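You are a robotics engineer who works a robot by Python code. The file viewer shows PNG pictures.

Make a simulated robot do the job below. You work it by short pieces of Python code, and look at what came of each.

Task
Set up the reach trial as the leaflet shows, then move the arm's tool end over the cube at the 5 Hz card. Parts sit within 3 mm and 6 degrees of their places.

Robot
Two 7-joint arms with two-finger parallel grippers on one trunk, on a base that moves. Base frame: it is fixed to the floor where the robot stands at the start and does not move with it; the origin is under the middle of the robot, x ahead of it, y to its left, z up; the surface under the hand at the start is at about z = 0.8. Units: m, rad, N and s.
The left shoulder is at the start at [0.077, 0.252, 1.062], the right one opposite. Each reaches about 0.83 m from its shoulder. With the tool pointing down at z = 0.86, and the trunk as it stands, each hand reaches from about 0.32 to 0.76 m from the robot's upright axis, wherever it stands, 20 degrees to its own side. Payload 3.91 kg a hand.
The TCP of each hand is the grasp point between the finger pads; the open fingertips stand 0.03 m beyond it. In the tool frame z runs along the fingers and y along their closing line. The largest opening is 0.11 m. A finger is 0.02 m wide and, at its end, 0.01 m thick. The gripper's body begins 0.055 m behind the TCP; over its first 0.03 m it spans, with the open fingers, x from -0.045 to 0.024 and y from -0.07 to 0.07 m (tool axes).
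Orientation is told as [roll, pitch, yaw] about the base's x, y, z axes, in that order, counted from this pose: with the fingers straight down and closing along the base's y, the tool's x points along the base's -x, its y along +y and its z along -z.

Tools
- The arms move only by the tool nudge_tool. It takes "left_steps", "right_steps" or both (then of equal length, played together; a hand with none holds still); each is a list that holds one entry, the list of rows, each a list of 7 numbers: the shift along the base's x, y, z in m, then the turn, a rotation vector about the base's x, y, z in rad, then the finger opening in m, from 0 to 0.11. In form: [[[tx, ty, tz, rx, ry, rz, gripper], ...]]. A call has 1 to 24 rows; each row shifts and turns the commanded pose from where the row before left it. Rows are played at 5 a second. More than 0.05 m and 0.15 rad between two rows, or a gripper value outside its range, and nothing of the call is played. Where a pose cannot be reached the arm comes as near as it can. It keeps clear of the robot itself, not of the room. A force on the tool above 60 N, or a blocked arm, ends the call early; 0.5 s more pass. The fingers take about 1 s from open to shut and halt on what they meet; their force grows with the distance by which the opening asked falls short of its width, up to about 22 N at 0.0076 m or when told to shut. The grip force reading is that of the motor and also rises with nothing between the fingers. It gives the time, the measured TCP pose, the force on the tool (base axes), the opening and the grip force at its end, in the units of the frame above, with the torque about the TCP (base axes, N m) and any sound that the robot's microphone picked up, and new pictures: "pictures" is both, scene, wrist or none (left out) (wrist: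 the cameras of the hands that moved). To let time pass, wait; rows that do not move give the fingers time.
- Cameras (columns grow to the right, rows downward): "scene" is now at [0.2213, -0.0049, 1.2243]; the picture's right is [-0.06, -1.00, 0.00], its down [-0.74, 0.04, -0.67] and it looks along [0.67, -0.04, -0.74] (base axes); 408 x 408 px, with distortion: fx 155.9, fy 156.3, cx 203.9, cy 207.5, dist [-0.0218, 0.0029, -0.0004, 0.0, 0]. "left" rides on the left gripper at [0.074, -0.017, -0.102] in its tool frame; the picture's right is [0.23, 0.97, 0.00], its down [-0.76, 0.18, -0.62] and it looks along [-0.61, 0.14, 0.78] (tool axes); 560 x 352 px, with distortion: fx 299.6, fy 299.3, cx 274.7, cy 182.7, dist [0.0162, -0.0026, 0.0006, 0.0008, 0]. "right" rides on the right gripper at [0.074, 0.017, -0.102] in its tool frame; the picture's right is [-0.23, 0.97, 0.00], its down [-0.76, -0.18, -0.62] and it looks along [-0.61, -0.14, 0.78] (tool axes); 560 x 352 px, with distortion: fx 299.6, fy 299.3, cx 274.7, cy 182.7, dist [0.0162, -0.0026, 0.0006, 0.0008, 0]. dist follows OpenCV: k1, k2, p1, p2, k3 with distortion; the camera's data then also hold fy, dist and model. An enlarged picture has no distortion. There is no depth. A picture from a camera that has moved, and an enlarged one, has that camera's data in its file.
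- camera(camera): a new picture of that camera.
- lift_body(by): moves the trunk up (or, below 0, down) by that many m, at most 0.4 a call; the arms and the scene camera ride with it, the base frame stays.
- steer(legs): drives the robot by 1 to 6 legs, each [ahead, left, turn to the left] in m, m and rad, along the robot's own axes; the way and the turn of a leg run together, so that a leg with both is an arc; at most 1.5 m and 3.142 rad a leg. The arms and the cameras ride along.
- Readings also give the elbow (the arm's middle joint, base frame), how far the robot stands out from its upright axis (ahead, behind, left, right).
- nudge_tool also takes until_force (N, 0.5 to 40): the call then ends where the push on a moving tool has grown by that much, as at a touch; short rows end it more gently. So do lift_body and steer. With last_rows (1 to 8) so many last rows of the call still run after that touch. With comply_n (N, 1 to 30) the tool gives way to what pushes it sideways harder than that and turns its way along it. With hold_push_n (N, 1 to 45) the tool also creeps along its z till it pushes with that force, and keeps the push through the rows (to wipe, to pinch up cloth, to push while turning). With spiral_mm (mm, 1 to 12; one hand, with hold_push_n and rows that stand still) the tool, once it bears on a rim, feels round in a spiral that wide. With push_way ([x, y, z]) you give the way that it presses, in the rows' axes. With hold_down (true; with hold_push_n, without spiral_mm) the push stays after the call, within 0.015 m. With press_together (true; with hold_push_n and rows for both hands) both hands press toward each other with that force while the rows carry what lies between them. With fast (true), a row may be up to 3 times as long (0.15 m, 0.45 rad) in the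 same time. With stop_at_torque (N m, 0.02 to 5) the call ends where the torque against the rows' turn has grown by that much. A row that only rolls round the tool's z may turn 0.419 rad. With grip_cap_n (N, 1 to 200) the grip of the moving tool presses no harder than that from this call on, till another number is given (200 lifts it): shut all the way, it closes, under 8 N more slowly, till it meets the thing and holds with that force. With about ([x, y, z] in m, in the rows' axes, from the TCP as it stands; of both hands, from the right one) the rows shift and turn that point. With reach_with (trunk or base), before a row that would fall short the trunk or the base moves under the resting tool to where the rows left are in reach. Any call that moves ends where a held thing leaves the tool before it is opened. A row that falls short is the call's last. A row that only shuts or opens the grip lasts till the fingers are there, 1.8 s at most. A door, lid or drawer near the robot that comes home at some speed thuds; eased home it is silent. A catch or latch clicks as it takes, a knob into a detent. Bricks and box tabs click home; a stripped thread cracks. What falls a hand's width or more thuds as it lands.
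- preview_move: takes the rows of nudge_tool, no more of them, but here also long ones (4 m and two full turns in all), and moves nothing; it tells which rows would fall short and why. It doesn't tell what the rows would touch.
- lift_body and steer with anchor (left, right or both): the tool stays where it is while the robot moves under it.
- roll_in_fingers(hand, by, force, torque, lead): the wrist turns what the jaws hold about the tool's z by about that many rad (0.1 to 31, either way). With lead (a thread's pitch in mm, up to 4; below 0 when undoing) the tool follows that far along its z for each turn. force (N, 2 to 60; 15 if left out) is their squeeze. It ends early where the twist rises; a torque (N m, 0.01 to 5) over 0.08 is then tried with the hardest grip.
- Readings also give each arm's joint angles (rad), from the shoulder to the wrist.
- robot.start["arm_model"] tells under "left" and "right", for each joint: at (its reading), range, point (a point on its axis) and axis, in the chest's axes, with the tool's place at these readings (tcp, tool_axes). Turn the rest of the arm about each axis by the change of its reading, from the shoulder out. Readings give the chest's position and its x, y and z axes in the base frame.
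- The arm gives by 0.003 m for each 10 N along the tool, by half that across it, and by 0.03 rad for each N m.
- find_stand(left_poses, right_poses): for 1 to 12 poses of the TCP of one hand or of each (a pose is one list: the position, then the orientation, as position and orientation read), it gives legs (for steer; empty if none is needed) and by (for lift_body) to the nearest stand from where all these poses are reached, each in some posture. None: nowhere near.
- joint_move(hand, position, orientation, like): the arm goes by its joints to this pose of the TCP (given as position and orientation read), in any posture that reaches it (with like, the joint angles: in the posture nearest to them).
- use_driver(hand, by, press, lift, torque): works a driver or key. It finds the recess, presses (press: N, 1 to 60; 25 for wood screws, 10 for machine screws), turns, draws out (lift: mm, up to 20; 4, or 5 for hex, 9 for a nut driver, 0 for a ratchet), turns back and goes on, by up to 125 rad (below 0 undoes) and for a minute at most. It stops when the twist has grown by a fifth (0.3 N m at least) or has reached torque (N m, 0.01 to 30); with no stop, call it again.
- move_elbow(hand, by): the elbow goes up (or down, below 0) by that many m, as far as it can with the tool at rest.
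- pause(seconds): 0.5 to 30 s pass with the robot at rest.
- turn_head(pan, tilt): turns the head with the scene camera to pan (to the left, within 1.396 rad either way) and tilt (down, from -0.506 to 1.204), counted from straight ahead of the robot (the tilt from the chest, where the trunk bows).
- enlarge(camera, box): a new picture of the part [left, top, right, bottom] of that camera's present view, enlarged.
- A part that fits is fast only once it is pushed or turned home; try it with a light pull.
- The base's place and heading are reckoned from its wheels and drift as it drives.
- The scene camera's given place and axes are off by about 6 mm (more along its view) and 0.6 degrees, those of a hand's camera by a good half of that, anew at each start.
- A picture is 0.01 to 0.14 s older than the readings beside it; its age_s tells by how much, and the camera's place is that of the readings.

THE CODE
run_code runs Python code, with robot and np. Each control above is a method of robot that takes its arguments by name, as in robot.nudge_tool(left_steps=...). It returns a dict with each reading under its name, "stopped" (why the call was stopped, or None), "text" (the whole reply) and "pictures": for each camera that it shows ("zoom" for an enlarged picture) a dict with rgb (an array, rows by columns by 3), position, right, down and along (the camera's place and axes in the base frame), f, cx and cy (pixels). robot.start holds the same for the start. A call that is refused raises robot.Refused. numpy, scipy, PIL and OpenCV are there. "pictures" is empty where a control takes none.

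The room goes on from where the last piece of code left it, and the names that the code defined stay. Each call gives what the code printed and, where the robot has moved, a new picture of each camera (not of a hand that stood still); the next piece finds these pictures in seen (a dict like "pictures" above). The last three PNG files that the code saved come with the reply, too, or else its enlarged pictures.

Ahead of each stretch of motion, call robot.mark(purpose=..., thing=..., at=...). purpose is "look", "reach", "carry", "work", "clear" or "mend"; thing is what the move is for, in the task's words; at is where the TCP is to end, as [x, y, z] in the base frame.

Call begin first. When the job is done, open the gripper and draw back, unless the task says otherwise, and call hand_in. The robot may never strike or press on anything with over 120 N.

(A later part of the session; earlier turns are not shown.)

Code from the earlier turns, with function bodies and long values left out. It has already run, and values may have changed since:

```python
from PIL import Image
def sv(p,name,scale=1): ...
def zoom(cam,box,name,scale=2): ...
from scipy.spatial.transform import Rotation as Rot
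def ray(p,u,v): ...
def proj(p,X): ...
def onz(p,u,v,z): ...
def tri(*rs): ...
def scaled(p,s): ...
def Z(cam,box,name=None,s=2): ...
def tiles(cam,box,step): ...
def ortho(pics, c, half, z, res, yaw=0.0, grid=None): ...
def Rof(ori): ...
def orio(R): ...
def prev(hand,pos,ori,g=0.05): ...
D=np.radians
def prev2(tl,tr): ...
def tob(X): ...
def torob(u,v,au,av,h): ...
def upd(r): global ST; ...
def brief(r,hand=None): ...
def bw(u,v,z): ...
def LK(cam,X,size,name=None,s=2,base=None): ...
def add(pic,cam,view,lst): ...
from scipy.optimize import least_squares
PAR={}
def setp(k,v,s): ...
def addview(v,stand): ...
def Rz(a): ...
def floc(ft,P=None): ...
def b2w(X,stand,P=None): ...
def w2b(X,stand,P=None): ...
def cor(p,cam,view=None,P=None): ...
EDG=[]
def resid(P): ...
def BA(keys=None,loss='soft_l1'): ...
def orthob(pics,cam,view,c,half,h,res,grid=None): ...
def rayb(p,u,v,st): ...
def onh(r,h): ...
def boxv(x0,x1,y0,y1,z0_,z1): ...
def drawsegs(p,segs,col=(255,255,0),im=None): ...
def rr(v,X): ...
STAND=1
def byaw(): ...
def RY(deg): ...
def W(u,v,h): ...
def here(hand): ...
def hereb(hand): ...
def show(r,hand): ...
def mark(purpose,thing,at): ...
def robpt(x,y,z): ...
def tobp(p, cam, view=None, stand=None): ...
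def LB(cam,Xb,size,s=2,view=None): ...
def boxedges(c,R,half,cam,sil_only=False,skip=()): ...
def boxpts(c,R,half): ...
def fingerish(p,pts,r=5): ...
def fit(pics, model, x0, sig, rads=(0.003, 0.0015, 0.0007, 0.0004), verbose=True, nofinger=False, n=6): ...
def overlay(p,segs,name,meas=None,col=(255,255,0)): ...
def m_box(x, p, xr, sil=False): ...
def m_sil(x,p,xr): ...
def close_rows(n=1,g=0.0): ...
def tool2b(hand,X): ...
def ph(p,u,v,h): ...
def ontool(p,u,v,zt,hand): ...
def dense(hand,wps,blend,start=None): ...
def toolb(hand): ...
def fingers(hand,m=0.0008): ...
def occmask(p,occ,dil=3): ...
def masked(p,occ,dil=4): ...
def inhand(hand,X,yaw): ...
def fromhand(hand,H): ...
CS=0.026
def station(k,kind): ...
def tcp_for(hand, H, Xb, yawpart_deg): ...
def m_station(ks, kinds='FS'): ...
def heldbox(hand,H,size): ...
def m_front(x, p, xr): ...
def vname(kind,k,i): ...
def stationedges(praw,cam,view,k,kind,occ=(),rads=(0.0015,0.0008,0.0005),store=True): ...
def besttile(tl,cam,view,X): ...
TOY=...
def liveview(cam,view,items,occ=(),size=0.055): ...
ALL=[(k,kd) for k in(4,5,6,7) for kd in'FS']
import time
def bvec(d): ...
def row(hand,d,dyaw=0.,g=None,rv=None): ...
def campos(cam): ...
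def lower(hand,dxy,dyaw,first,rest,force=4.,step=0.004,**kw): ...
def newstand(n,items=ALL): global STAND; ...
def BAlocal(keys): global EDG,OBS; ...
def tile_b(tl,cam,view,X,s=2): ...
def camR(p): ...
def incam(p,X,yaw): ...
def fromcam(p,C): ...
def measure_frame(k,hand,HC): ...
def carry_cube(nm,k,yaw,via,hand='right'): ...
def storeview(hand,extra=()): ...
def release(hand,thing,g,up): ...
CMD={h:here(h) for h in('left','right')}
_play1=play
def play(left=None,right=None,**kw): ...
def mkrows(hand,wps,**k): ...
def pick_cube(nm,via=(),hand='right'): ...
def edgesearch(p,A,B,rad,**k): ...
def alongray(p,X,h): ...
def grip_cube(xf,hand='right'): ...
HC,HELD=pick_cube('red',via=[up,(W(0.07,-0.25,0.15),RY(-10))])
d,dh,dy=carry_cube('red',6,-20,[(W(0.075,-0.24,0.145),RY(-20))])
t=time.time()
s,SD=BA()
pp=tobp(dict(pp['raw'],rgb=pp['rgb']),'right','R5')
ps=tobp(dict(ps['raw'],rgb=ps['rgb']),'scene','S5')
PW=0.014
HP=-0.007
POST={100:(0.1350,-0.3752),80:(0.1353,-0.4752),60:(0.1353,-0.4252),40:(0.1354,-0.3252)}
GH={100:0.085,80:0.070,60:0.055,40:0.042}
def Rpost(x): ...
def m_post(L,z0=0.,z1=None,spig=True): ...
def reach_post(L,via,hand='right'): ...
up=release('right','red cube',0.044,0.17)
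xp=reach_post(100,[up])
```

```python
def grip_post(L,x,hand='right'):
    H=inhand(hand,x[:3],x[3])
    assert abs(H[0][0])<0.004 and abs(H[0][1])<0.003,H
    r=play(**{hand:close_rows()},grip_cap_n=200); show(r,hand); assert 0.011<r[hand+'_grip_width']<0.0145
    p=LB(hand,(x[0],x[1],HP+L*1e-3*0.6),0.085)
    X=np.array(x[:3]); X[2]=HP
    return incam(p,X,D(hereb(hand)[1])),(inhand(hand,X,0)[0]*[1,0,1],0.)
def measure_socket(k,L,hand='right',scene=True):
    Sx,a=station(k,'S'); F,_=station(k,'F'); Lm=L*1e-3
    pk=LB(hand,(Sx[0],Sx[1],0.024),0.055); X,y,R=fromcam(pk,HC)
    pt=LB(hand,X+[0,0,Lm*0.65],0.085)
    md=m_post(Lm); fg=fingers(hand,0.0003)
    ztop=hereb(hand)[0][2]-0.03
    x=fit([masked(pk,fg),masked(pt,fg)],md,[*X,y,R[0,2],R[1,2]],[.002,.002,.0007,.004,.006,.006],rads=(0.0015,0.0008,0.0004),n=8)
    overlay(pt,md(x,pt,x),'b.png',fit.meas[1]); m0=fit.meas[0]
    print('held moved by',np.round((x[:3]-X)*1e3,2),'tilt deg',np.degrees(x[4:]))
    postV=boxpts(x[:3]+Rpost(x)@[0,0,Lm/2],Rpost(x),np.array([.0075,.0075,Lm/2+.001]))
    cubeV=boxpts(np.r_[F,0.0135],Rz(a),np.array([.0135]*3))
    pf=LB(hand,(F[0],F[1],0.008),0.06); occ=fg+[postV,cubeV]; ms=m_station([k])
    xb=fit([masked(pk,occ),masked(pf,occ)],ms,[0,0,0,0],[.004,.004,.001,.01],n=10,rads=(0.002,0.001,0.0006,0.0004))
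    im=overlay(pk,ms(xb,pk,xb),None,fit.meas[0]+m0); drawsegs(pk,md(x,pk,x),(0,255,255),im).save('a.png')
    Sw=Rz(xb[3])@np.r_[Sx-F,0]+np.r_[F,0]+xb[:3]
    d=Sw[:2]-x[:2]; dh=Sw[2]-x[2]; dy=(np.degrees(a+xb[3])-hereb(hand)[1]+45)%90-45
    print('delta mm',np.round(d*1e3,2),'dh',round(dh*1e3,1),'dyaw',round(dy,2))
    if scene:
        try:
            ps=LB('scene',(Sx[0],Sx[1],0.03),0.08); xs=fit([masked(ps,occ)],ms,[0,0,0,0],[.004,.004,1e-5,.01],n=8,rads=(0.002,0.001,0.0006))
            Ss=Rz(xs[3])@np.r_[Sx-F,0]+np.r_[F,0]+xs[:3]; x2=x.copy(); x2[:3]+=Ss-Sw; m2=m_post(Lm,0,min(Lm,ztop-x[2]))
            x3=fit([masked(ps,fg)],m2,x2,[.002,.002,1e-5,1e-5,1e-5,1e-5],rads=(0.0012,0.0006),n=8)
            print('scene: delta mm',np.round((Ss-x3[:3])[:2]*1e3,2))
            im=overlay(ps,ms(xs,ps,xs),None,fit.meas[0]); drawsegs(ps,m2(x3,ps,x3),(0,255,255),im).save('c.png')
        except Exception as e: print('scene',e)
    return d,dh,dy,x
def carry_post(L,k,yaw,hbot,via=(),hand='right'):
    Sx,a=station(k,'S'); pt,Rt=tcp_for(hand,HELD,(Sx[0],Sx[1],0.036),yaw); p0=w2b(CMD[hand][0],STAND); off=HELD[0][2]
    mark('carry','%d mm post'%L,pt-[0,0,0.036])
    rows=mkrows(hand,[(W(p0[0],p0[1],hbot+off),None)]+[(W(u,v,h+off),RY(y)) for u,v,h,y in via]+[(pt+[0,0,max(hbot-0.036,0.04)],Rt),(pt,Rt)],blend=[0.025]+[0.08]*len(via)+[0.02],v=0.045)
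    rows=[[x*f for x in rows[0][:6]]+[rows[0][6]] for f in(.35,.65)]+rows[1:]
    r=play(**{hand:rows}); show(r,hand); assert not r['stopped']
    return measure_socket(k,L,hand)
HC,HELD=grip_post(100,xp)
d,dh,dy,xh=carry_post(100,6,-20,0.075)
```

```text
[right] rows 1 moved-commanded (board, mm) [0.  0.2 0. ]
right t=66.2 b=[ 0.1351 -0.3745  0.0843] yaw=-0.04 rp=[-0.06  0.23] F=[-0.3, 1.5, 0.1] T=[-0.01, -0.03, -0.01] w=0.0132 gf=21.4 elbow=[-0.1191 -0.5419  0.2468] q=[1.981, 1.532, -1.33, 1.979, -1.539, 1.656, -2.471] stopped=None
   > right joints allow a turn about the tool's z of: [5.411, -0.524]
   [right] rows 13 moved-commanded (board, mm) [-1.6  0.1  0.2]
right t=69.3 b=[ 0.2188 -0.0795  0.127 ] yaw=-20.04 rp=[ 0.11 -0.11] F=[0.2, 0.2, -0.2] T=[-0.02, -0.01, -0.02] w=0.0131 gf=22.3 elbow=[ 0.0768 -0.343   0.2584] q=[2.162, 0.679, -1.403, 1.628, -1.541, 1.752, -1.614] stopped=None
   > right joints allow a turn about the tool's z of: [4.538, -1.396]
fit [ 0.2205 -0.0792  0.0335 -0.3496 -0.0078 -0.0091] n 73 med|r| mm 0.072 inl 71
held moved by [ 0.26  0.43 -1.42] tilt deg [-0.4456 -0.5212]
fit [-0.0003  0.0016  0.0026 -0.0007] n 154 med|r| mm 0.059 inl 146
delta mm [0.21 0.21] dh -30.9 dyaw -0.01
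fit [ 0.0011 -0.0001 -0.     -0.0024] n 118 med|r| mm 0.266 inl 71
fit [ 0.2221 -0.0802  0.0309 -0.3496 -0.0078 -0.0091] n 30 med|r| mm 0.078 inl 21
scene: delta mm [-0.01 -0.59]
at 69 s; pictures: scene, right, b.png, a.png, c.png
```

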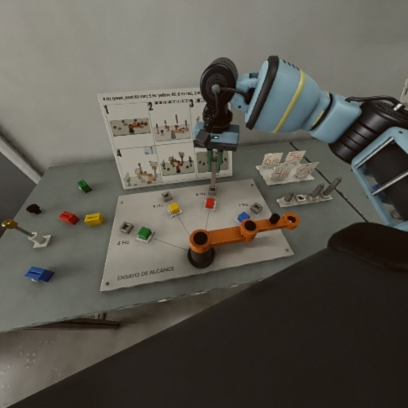

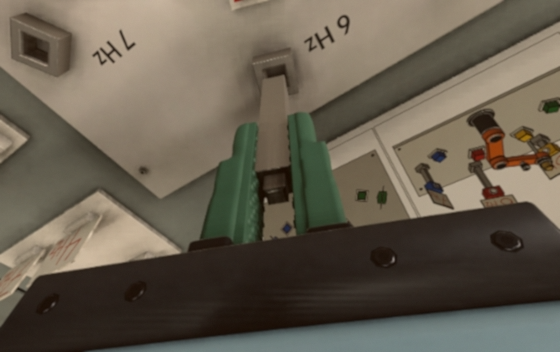

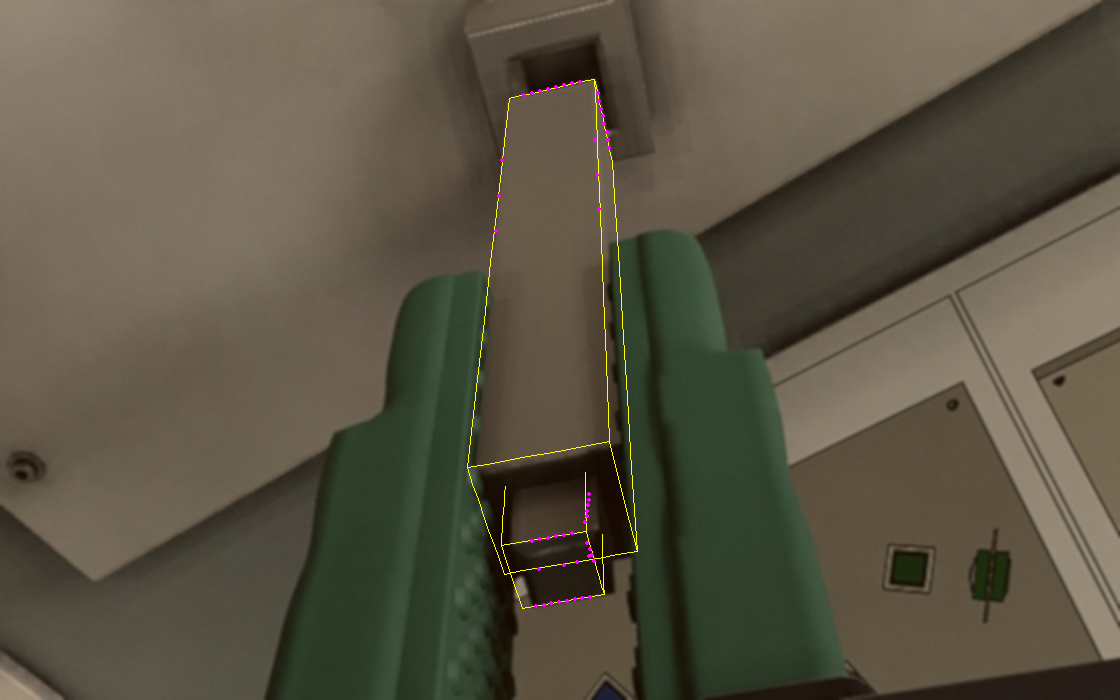

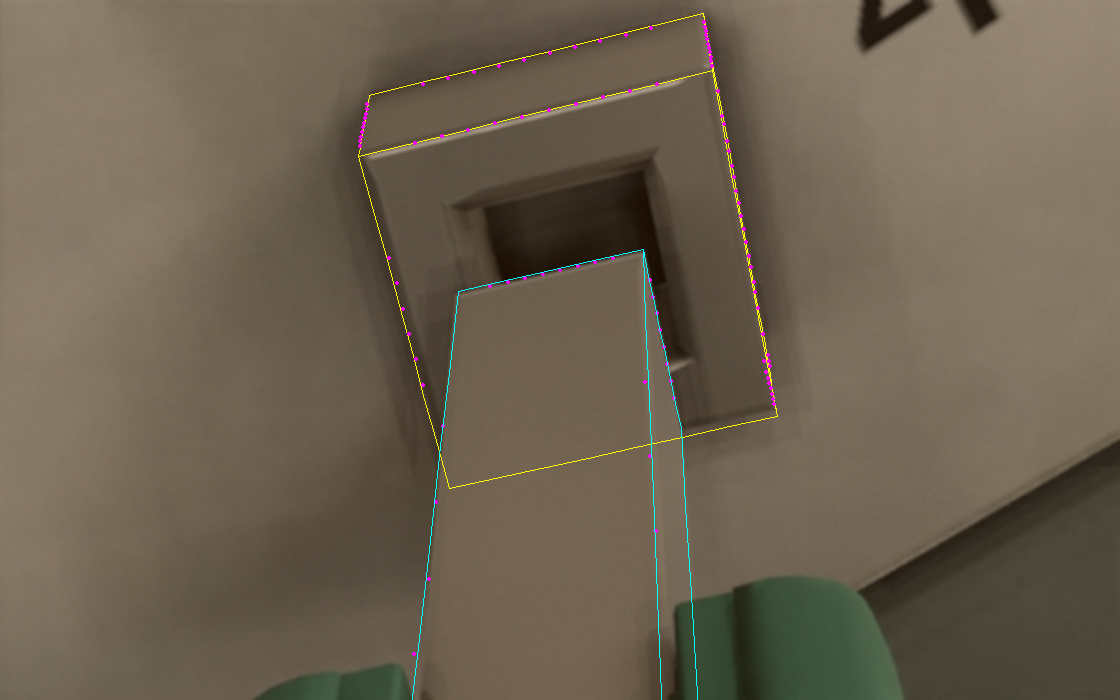

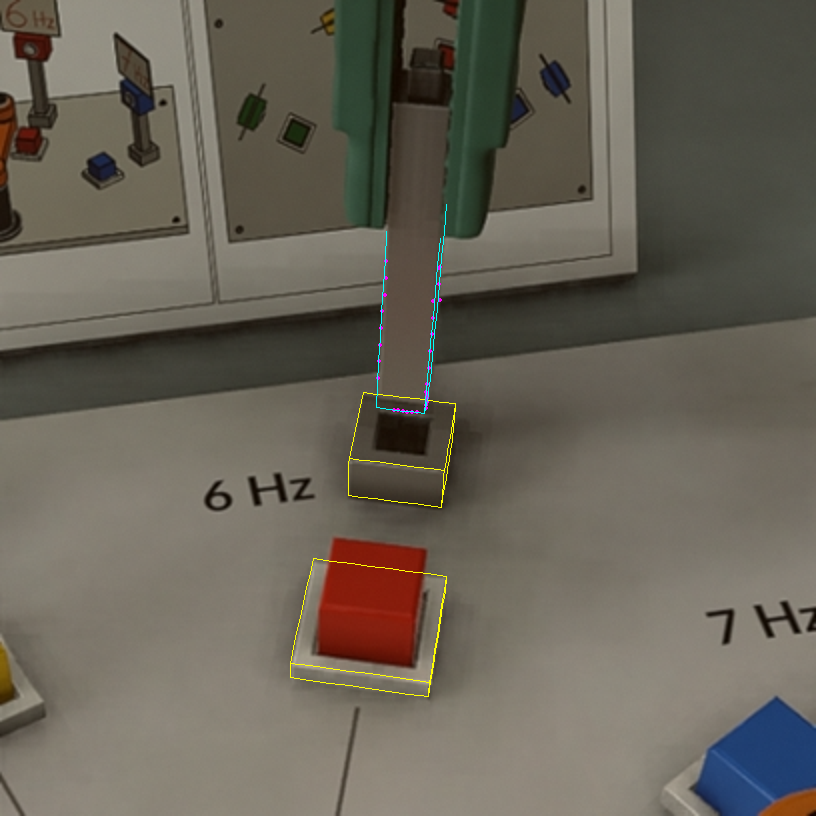

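```python
Sx,a=station(6,'S'); ps2=LB('scene',(Sx[0],Sx[1],0.025),0.03,2)
uv=proj(ps2,np.array([Sx[0],Sx[1],0.022])); im=np.asarray(ps2['rgb']).astype(float)
c=im[int(uv[1])-120:int(uv[1])+120,int(uv[0])-120:int(uv[0])+120]; c=np.clip((c-c.min())/(np.percentile(c,98)-c.min()),0,1)*255
Image.fromarray(c.astype(np.uint8)).resize((960,960),Image.BICUBIC).save('a.png')
ms=m_station([6],'S'); xs=fit([ps2],ms,[0.001,0,0,0],[.004,.004,1e-5,.01],n=8,rads=(0.0015,0.001,0.0006))
off=np.array([int(uv[0])-120,int(uv[1])-120])
for g in (0.029,0.031,0.033,0.035):
    X=np.r_[Sx+xs[:2],g]+Rz(a)@[-0.007,0,0]; print(g,(proj(ps2,X)-off+.5)*4)
```

```text
fit [-0.0001  0.0001 -0.      0.0271] n 68 med|r| mm 0.172 inl 47
0.029 [472.4694 482.4761]
0.031 [473.6982 462.3907]
0.033 [474.9344 442.1863]
0.035 [476.1779 421.8617]
at 69 s; pictures: a.png
```

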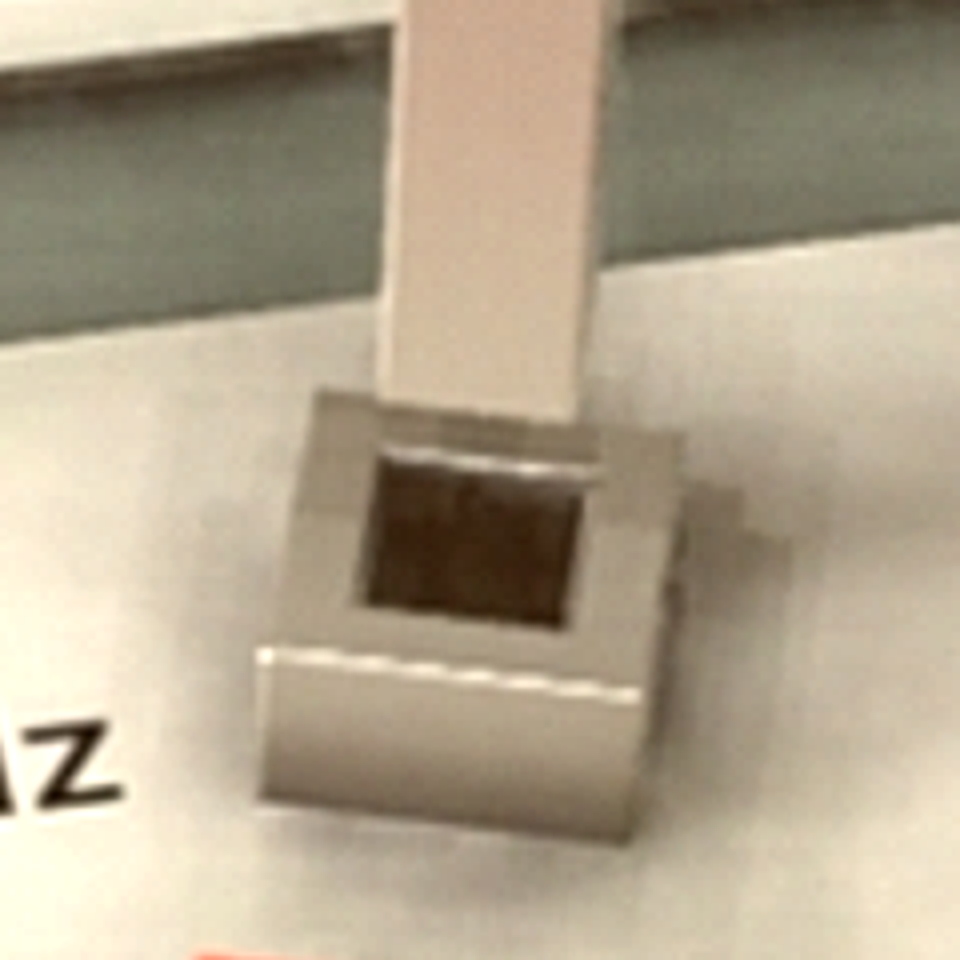

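```python
def tie(p,x,piv):
    # move the camera so that the fitted board offset x becomes zero
    q=dict(p); Ri=Rz(-x[3]); piv=np.r_[piv,0]
    q['position']=Ri@(p['position']-piv-x[:3])+piv
    for k in('right','down','along'): q[k]=Ri@p[k]
    return q
F,_=station(6,'F')
pk=LB('right',(Sx[0],Sx[1],0.024),0.055); pt=LB('right',(Sx[0],Sx[1],0.10),0.085)
ps=LB('scene',(Sx[0],Sx[1],0.07),0.1,3)
print(ps['position'],pk['position'])
sv(ps,'a.png'); sv(pt,'b.png')
# tie the hand camera with all it sees of the board
base=robot.camera(camera='right')['pictures']['right']; pics=[]
fg=fingers('right',0.0003); postV=boxpts(xh[:3]+[0,0,.05],Rz(xh[3]),np.array([.008,.008,.053]))
p7=LB('right',np.r_[station(7,'S')[0],0.008],0.055)
for free in (1e-5,0.003):
    xb=fit([masked(pk,fg+[postV]),p7],lambda x,p,xr:m_station([6,7],'S')(x,p,xr),[0,0,0,0],[.004,.004,free,.01],n=10,rads=(0.002,0.001,0.0006,0.0004))
overlay(p7,m_station([6,7],'S')(xb,p7,xb),'c.png',fit.meas[1])
```

```text
[-0.157   0.02    0.4069] [ 0.157  -0.0391  0.2275]
fit [ 0.0003  0.0013  0.0004 -0.0001] n 157 med|r| mm 0.087 inl 142
fit [ 0.0003  0.0013  0.0005 -0.    ] n 157 med|r| mm 0.082 inl 140
at 69 s; pictures: a.png, b.png, c.png
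```

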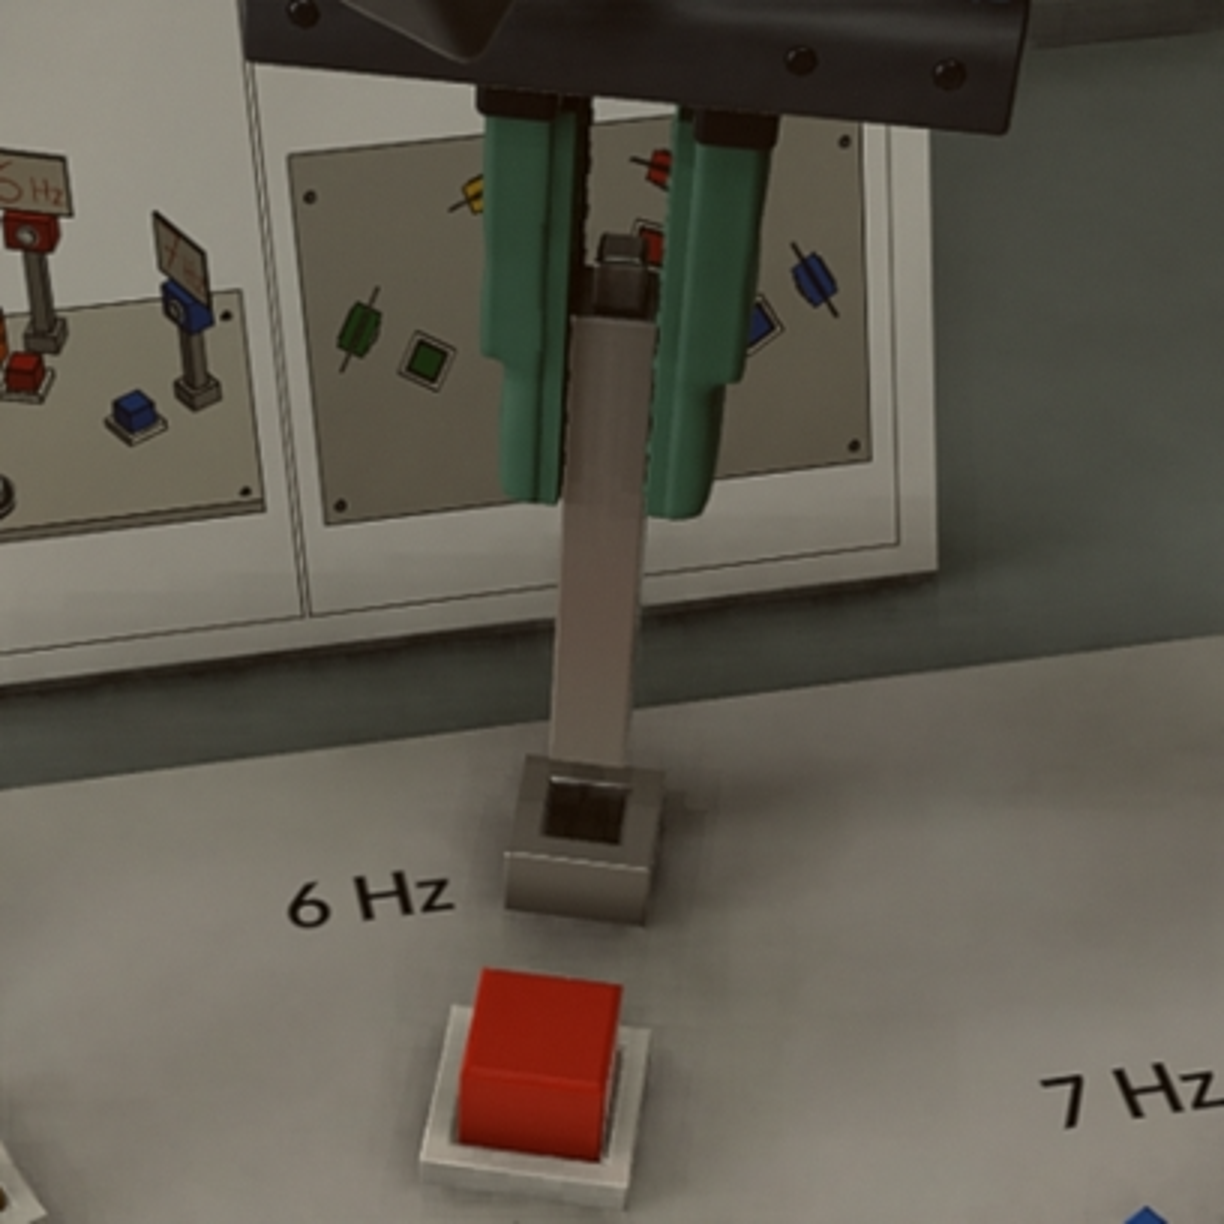

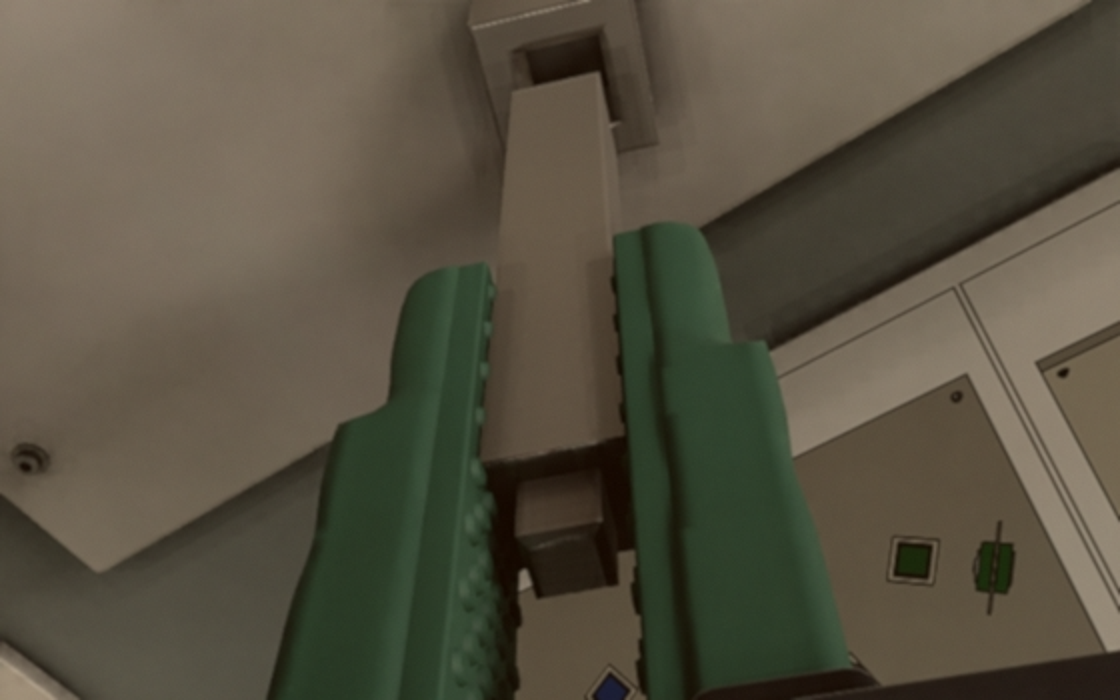

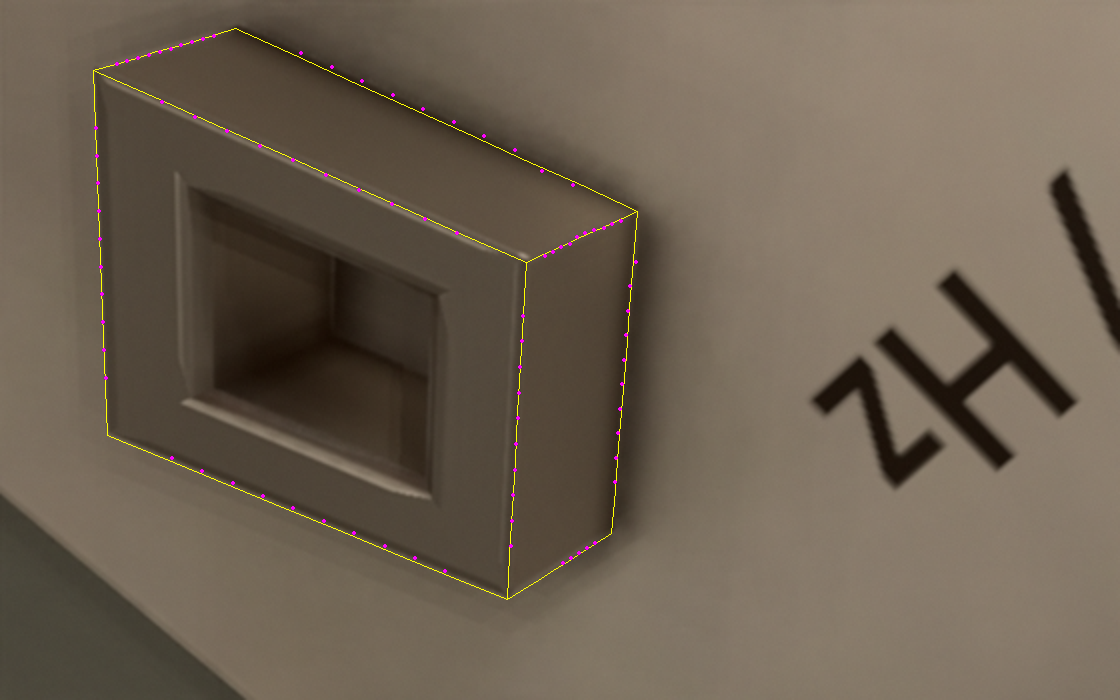

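```python
ptt=tie(pt,xb,Sx)
# scene: tie by picked socket corners
C=[(-1,1,1,506,850),(-1,-1,1,649,867),(1,1,1,526,756),(1,-1,1,665,771),(-1,1,0,506,907),(-1,-1,0,643,924)]
s=least_squares(lambda x:np.concatenate([proj(tie(ps,np.r_[x,0,0],Sx),floc(('S',6,a_,b_,c_)))-[u,v] for a_,b_,c_,u,v in C]),[0,0],x_scale=.001); print(s.x,s.fun.round(1))
pst=tie(ps,np.r_[s.x,0,0],Sx)
loc=lambda X:np.round(((X-np.r_[Sx,0])@Rz(a))*1e3,2)
for nm,h_,s_ in(('foot left',(599,71),(548,759)),('foot right',(512,91),(626,768)),('shoulder left',(624,435),(570,313)),('shoulder right',(481,461),(655,321))):
    X,e=tri(ray(ptt,*h_),ray(pst,*s_)); print(nm,loc(X),np.round(e[0]*1e3,2))
```

```text
[ 0.0007 -0.0001] [-0.2  1.8 -0.2  2.4  0.9 -3.5  0.7 -2.  -2.   0.2  0.9  0.7]
foot left [-9.17  7.05 37.08] 0.05
foot right [-8.99 -7.37 36.8 ] 0.36
shoulder left [-10.42   6.84 136.79] 0.11
shoulder right [-10.42  -6.76 136.79] 0.26
at 69 s; pictures: none, as the robot has not moved
```

```python
dl=(Rz(a)@np.array([0.0020,0.00015,0]))[:2]
r=lower('right',dl,0,0.012,0.037-0.012+0.003,force=6)
sv(LB('right',(Sx[0],Sx[1],0.016),0.055),'a.png'); sv(LB('scene',(Sx[0],Sx[1],0.03),0.08),'b.png')
```

```text
[right] rows 9 moved-commanded (board, mm) [ 0.2 -1.2  4.5]
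right t=72.0 b=[ 0.2209 -0.0813  0.0915] yaw=-19.98 rp=[0.   0.23] F=[-0.6, 0.4, 1.1] T=[0.04, 0.04, -0.02] w=0.0131 gf=22.0 elbow=[ 0.0774 -0.3521  0.2414] q=[2.101, 0.686, -1.424, 1.632, -1.587, 1.698, -1.625] stopped=stopped in row 9 (right hand): the force on the tool changed by as much as was asked; the commanded pose now lies on the row's line, as far along as the tool got
   > right joints allow a turn about the tool's z of: [4.538, -1.222]
   > stopped in row 9 (right hand): the force on the tool changed by as much as was asked; the commanded pose now lies on the row's line, as far along as the tool got
   went (mm): camera [  2.4  -0.8 -35.8] tcp [  2.1  -1.8 -35.5]
at 72 s; pictures: scene, right, a.png, b.png
```

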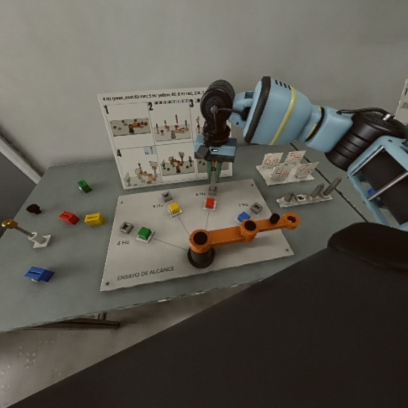

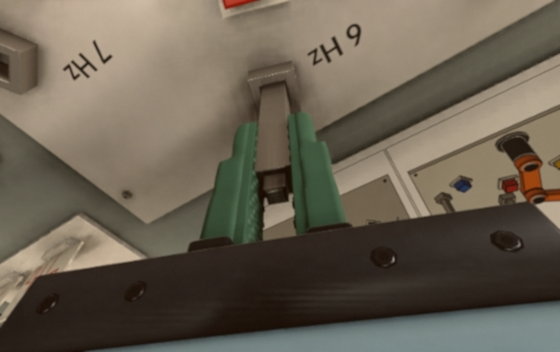

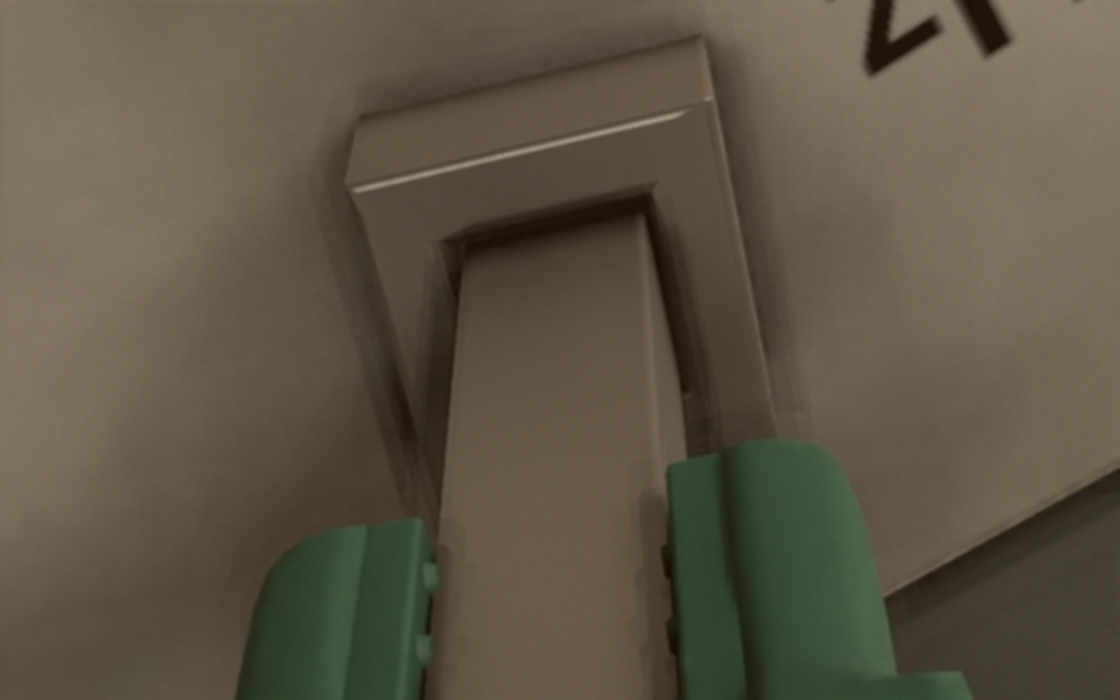

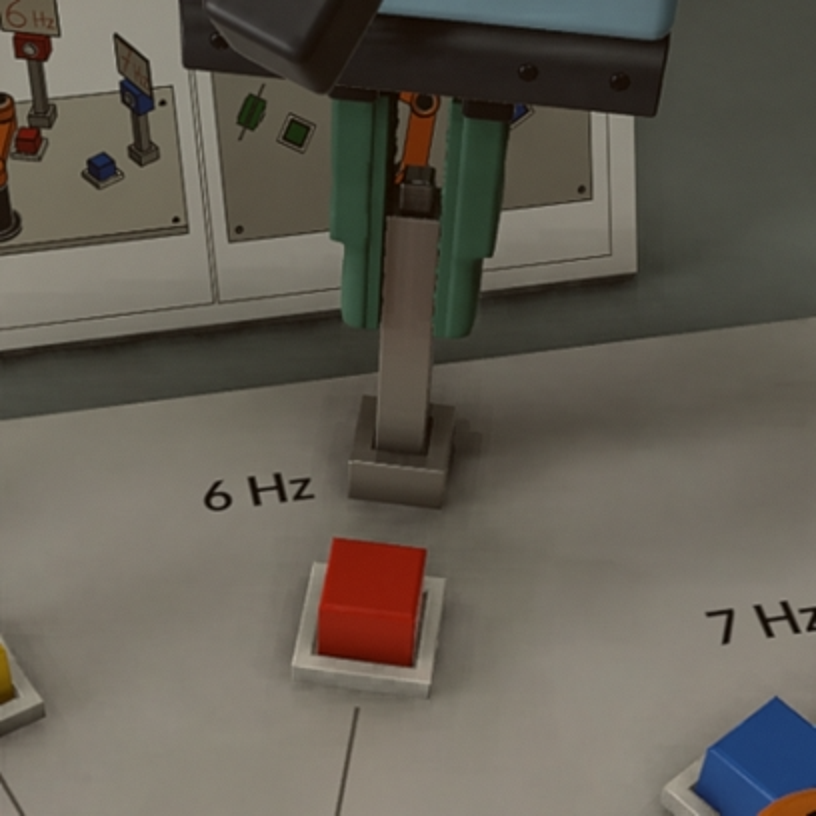

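```python
def press(hand,force=14,depth=0.007):
    c0=campos(hand); p0=hereb(hand)[0]; n=3
    r=play(**{hand:[row(hand,(0,0,-depth/n))]*n},until_force=force); show(r,hand)
    print('   went (mm): camera',np.round((campos(hand)-c0)*1e3,1),'tcp',np.round((hereb(hand)[0]-p0)*1e3,1)); return r
mark('work','100 mm post',here('right')[0])
r=press('right')
sv(LB('scene',(Sx[0],Sx[1],0.03),0.08),'b.png')
```

```text
[right] rows 3 moved-commanded (board, mm) [-0.  -0.3  6.9]
right t=72.8 b=[ 0.2209 -0.0816  0.0914] yaw=-20.15 rp=[0.06 0.23] F=[-2.5, 0.1, 13.0] T=[0.04, 0.17, 0.05] w=0.0131 gf=22.1 elbow=[ 0.0748 -0.3495  0.2422] q=[2.098, 0.686, -1.421, 1.628, -1.587, 1.695, -1.63] stopped=None
   > right joints allow a turn about the tool's z of: [4.538, -1.222]
   went (mm): camera [ 0.5 -1.8  1.1] tcp [-0.  -0.3 -0.1]
at 73 s; pictures: scene, b.png
```

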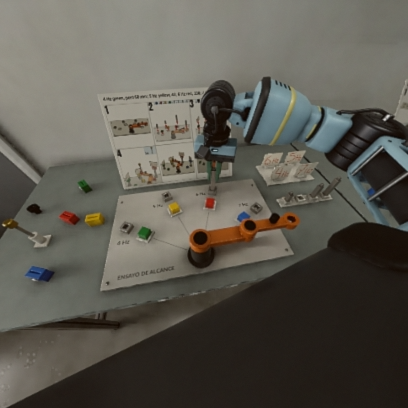

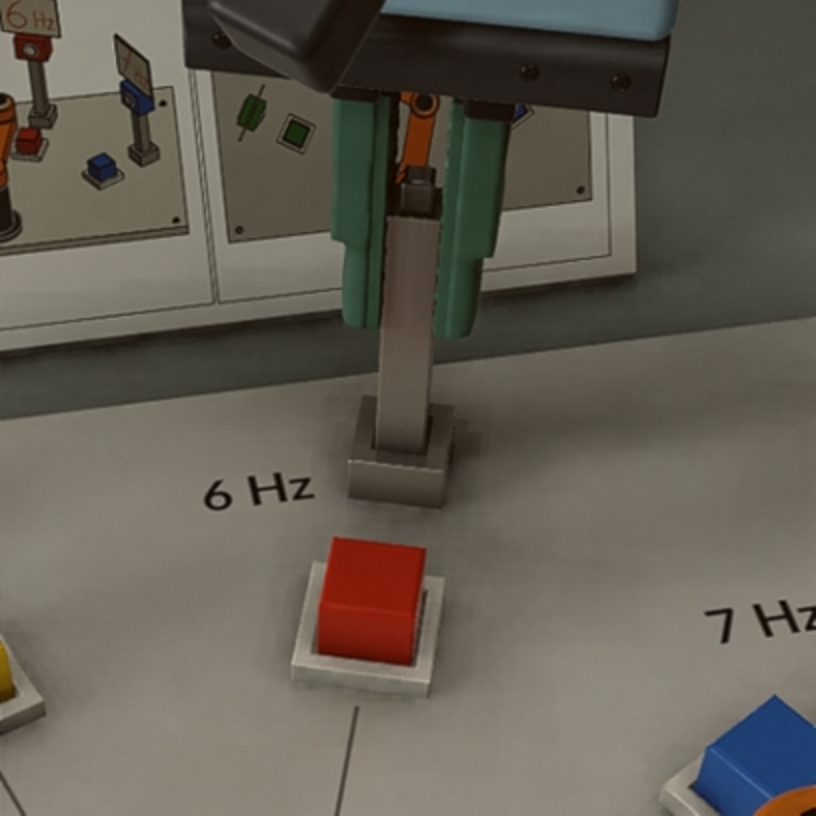

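```python
HP=-0.0058
def unpress(hand,back,g):
    r=_play1(**{hand:[row(hand,(0,0,back)),row(hand,(0,0,0),g=g)]}); CMD[hand]=(np.r_[CMD[hand][0][:2],here(hand)[0][2]],CMD[hand][1]); return r
def boardtie(cam,occ,piv,items=None,size=0.055,base=None,dhs=0.001,verbose=True):
    base=base or robot.camera(camera=cam)['pictures'][cam]; pb=tobp(base,cam); H,Wd=base['rgb'].shape[:2]
    pics=[]; Mb=occmask(pb,occ,0)
    for k,kind in items or ALL:
        X=np.r_[station(k,kind)[0],0.007]
        if (X-pb['position'])@pb['along']<0.05: continue
        u,v=proj(pb,X)
        if not(5<u<Wd-5 and 5<v<H-5): continue
        h=PAR['hf' if kind=='F' else 'hs'][0]; c,a=station(k,kind)
        cs=proj(pb,boxpts(X,Rz(a),np.array([h,h,0.005]))); ins=(cs[:,0]>=0)&(cs[:,0]<Wd-1)&(cs[:,1]>=0)&(cs[:,1]<H-1)
        if (~Mb[cs[ins,1].astype(int),cs[ins,0].astype(int)]).sum()<3: continue
        z=LK(cam,W(*X),size,None,2,base); p=masked(tobp(z,cam),occ); p['item']=(k,kind); pics.append(p)
    piv3=np.r_[piv,0]
    def model(x,p,xr):
        k,kind=p['item']; c,a=station(k,kind); h,z=(PAR['hf'][0],PAR['zf'][0]) if kind=='F' else (PAR['hs'][0],PAR['zs'][0])
        g=lambda x:(Rz(x[3])@(np.r_[c,z/2]-piv3)+piv3+x[:3],Rz(a+x[3]),np.array([h,h,z/2]))
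        V=boxpts(*g(x)); return [(V[i],V[j]) for i,j in boxedges(*g(xr),p['position']) if (i^j)!=1 or kind=='S']
    x=fit(pics,model,[0,0,0,0],[.003,.003,dhs,.005],n=6,rads=(0.002,0.001,0.0006,0.0004) if cam!='scene' else (0.002,0.0012,0.0008),verbose=verbose)
    if verbose: print('   tied by',[p['item'] for p in pics])
    boardtie.model=model
    return x
PLACED=[boxpts(np.r_[station(k,'F')[0],0.0135],Rz(station(k,'F')[1]),np.array([.0135]*3)) for k in(4,5,6,7)]
def postbox(k,L): return boxpts(np.r_[station(k,'S')[0],0.008+L*5e-4+.005],Rz(station(k,'S')[1]),np.array([.0078,.0078,L*5e-4-.003]))
PLACED.append(postbox(6,100))
mark('clear','100 mm post',here('right')[0]+[0,0,0.075])
unpress('right',0.006,0.036)
p0=hereb('right')[0]
xp=reach_post(80,[(W(p0[0],p0[1],0.18),None)])
```

```text
[right] rows 2 moved-commanded (board, mm) [ 2.5  0.3 -8.5]
   [right] rows 15 moved-commanded (board, mm) [-0.   0.1 -1.5]
right t=77.0 b=[ 0.1374 -0.4754  0.0685] yaw=-0.22 rp=[0. 0.] F=[0.7, 0.4, -0.3] T=[-0.01, 0.0, 0.02] w=0.0363 gf=0.1 elbow=[-0.1591 -0.5542  0.2507] q=[1.997, 1.66, -1.412, 1.787, -1.553, 1.588, -2.789] stopped=None
   > right joints allow a turn about the tool's z of: [5.76, -0.175]
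fit [ 0.1353 -0.4769 -0.0061  0.0025  0.0227 -0.0031] n 101 med|r| mm 0.084 inl 94
in tool (array([ 0.002 , -0.0015,  0.0746]), np.float64(0.006247918813199663)) [ 0.1423  1.3035 -0.1793]
at 77 s; pictures: scene, right, a.png
```

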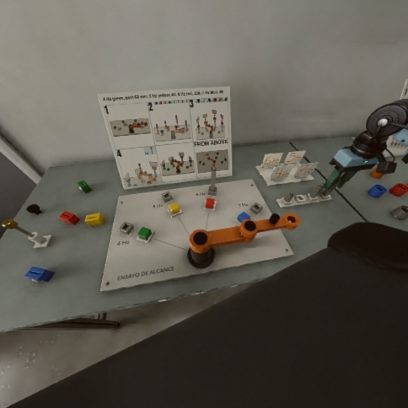

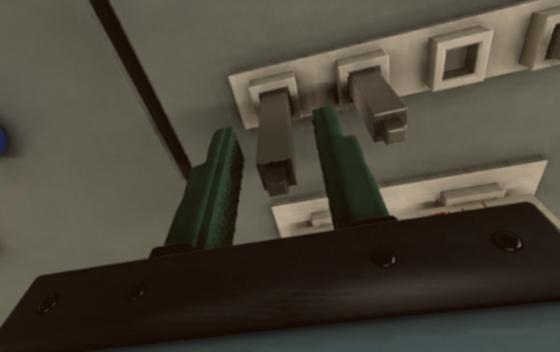

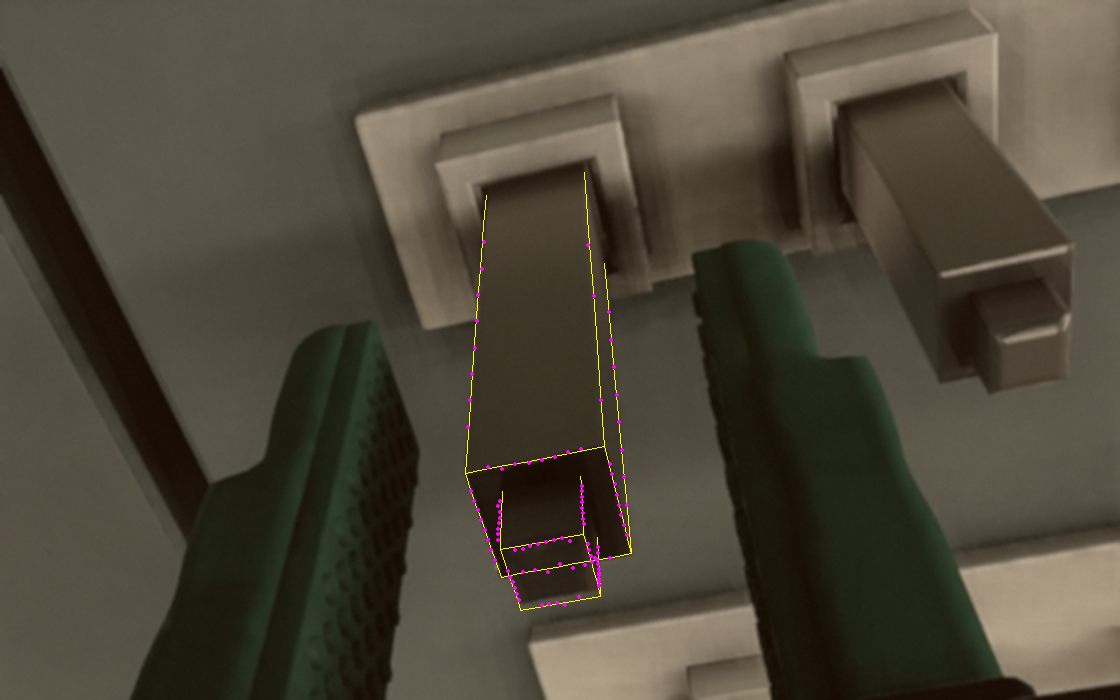

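```python
def grip_post(L,x,hand='right'):
    top=x[:3]+Rpost(x)@[0,0,L*1e-3]; X=np.r_[(x[:2]+top[:2])/2,HP]; H=inhand(hand,X,x[3])
    assert abs(H[0][0])<0.004 and abs(H[0][1])<0.003,H
    r=play(**{hand:close_rows()},grip_cap_n=200); show(r,hand); assert 0.011<r[hand+'_grip_width']<0.0145
    p=LB(hand,(x[0],x[1],HP+L*1e-3*0.6),0.085); md=m_post(L*1e-3,0.015)
    X1,_=fromhand(hand,(H[0]*[1,0,1],0))
    x2=fit([masked(p,fingers(hand,0.0002))],md,[X1[0],X1[1],HP,D(hereb(hand)[1]),0,0],[.002,.002,1e-5,.004,.003,.003],rads=(0.0015,0.0008,0.0004),n=8)
    return incam(p,x2[:3],x2[3]),(inhand(hand,x2[:3],0)[0]*[1,0,1],0.)
def measure_socket(k,L,hand='right',scene=True):
    Sx,a=station(k,'S'); Lm=L*1e-3; loc=lambda X:np.round(((X-np.r_[Sx,0])@Rz(a))*1e3,2)
    pk=LB(hand,(Sx[0],Sx[1],0.026),0.055); X,y,R=fromcam(pk,HC); fg=fingers(hand,0.0003)
    postV=boxpts(X+[0,0,Lm/2],Rz(y),np.array([.0085,.0085,Lm/2+.002])); occ=fg+[postV]+PLACED+TOY
    xb=boardtie(hand,occ,Sx); ms=m_station([k],'S')
    xl=fit([masked(pk,occ)],ms,xb,[.001,.001,1e-5,1e-5],n=10,rads=(0.0008,0.0004)); m0=fit.meas[0]
    q=tie(pk,xl,Sx); X,y,R=fromcam(q,HC)
    zt=min(Lm,hereb(hand)[0][2]-0.028-X[2]); md=m_post(Lm,0,max(zt,0.012))
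    x=fit([masked(q,fg)],md,[*X,y,R[0,2],R[1,2]],[.002,.002,1e-5,.004,.002,.002],rads=(0.0015,0.0008,0.0004),n=8)
    print('foot (radial,tang,h) mm',loc(x[:3]),'predicted',loc(X))
    im=overlay(q,ms(np.zeros(4),q,np.zeros(4)),None,fit.meas[0]+m0); drawsegs(q,md(x,q,x),(0,255,255),im).save('a.png')
    dy=(np.degrees(a+xb[3])-hereb(hand)[1]+45)%90-45
    if scene:
        xs=boardtie('scene',occ+[tool2b(hand,boxv(-.05,.1,-.06,.06,-.3,-.055))],Sx,dhs=1e-5)
        ps=LB('scene',(Sx[0],Sx[1],0.035),0.06,2.5); xs=fit([masked(ps,occ)],ms,xs,[.0005,.0005,1e-5,1e-5],n=8,rads=(0.001,0.0006))
        qs=tie(ps,xs,Sx); sv(qs,'b.png')
        x3=fit([masked(q,fg),masked(qs,fg)],md,x,[.002,.002,.002,.004,.003,.003],rads=(0.0012,0.0006),n=8); print('both cameras',loc(x3[:3]))
        im=overlay(qs,ms(np.zeros(4),qs,np.zeros(4)),None,fit.meas[1]); drawsegs(qs,md(x,qs,x),(0,255,255),im).save('c.png')
    d=Sx-x[:2]; print('delta',d*1e3,'dyaw',dy)
    return d,-x[2],dy,x
HC,HELD=grip_post(80,xp)
d,dh,dy,xh=carry_post(80,7,30,0.082)
```

```text
[right] rows 1 moved-commanded (board, mm) [ 0.   0.2 -0.1]
right t=77.7 b=[ 0.1374 -0.4752  0.0684] yaw=0.19 rp=[ 0.   -0.11] F=[-0.7, -0.4, -0.3] T=[0.03, -0.01, 0.03] w=0.0133 gf=21.9 elbow=[-0.1591 -0.5542  0.2507] q=[1.997, 1.66, -1.412, 1.787, -1.555, 1.588, -2.793] stopped=None
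   > right joints allow a turn about the tool's z of: [5.76, -0.175]
fit [ 0.1382 -0.4756 -0.0058  0.0036  0.0009 -0.003 ] n 43 med|r| mm 0.105 inl 35
   [right] rows 12 moved-commanded (board, mm) [1.2 0.8 0.9]
right t=80.6 b=[ 0.1197 -0.2032  0.11  ] yaw=29.92 rp=[-0.29 -0.11] F=[0.5, 0.7, -0.5] T=[0.01, 0.01, 0.0] w=0.0132 gf=22.5 elbow=[-0.0139 -0.4773  0.2544] q=[2.152, 1.159, -1.408, 2.147, -1.473, 1.716, -2.449] stopped=None
   > right joints allow a turn about the tool's z of: [5.411, -0.524]
fit [-0.0006 -0.0014 -0.0001  0.0009] n 119 med|r| mm 0.073 inl 112
   tied by [(6, 'F'), (6, 'S'), (7, 'F'), (7, 'S')]
fit [-0.0006 -0.0015 -0.0001  0.0009] n 68 med|r| mm 0.069 inl 68
fit [ 0.1178 -0.2037  0.0356  0.5231 -0.0011  0.0015] n 32 med|r| mm 0.060 inl 32
foot (radial,tang,h) mm [ 0.11  0.16 35.6 ] predicted [ 0.86  4.04 35.6 ]
fit [ 0.0003 -0.0002  0.      0.0012] n 255 med|r| mm 0.131 inl 196
   tied by [(4, 'F'), (4, 'S'), (5, 'F'), (5, 'S'), (6, 'F'), (6, 'S'), (7, 'S')]
fit [ 0.0004 -0.0001  0.      0.0012] n 60 med|r| mm 0.110 inl 45
fit [ 0.1178 -0.2037  0.0363  0.522  -0.0007  0.0002] n 68 med|r| mm 0.072 inl 61
both cameras [ 0.08  0.19 36.27]
delta [-0.1898  0.0128] dyaw 0.13213904240299712
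at 81 s; pictures: scene, right, a.png, b.png, c.png
```

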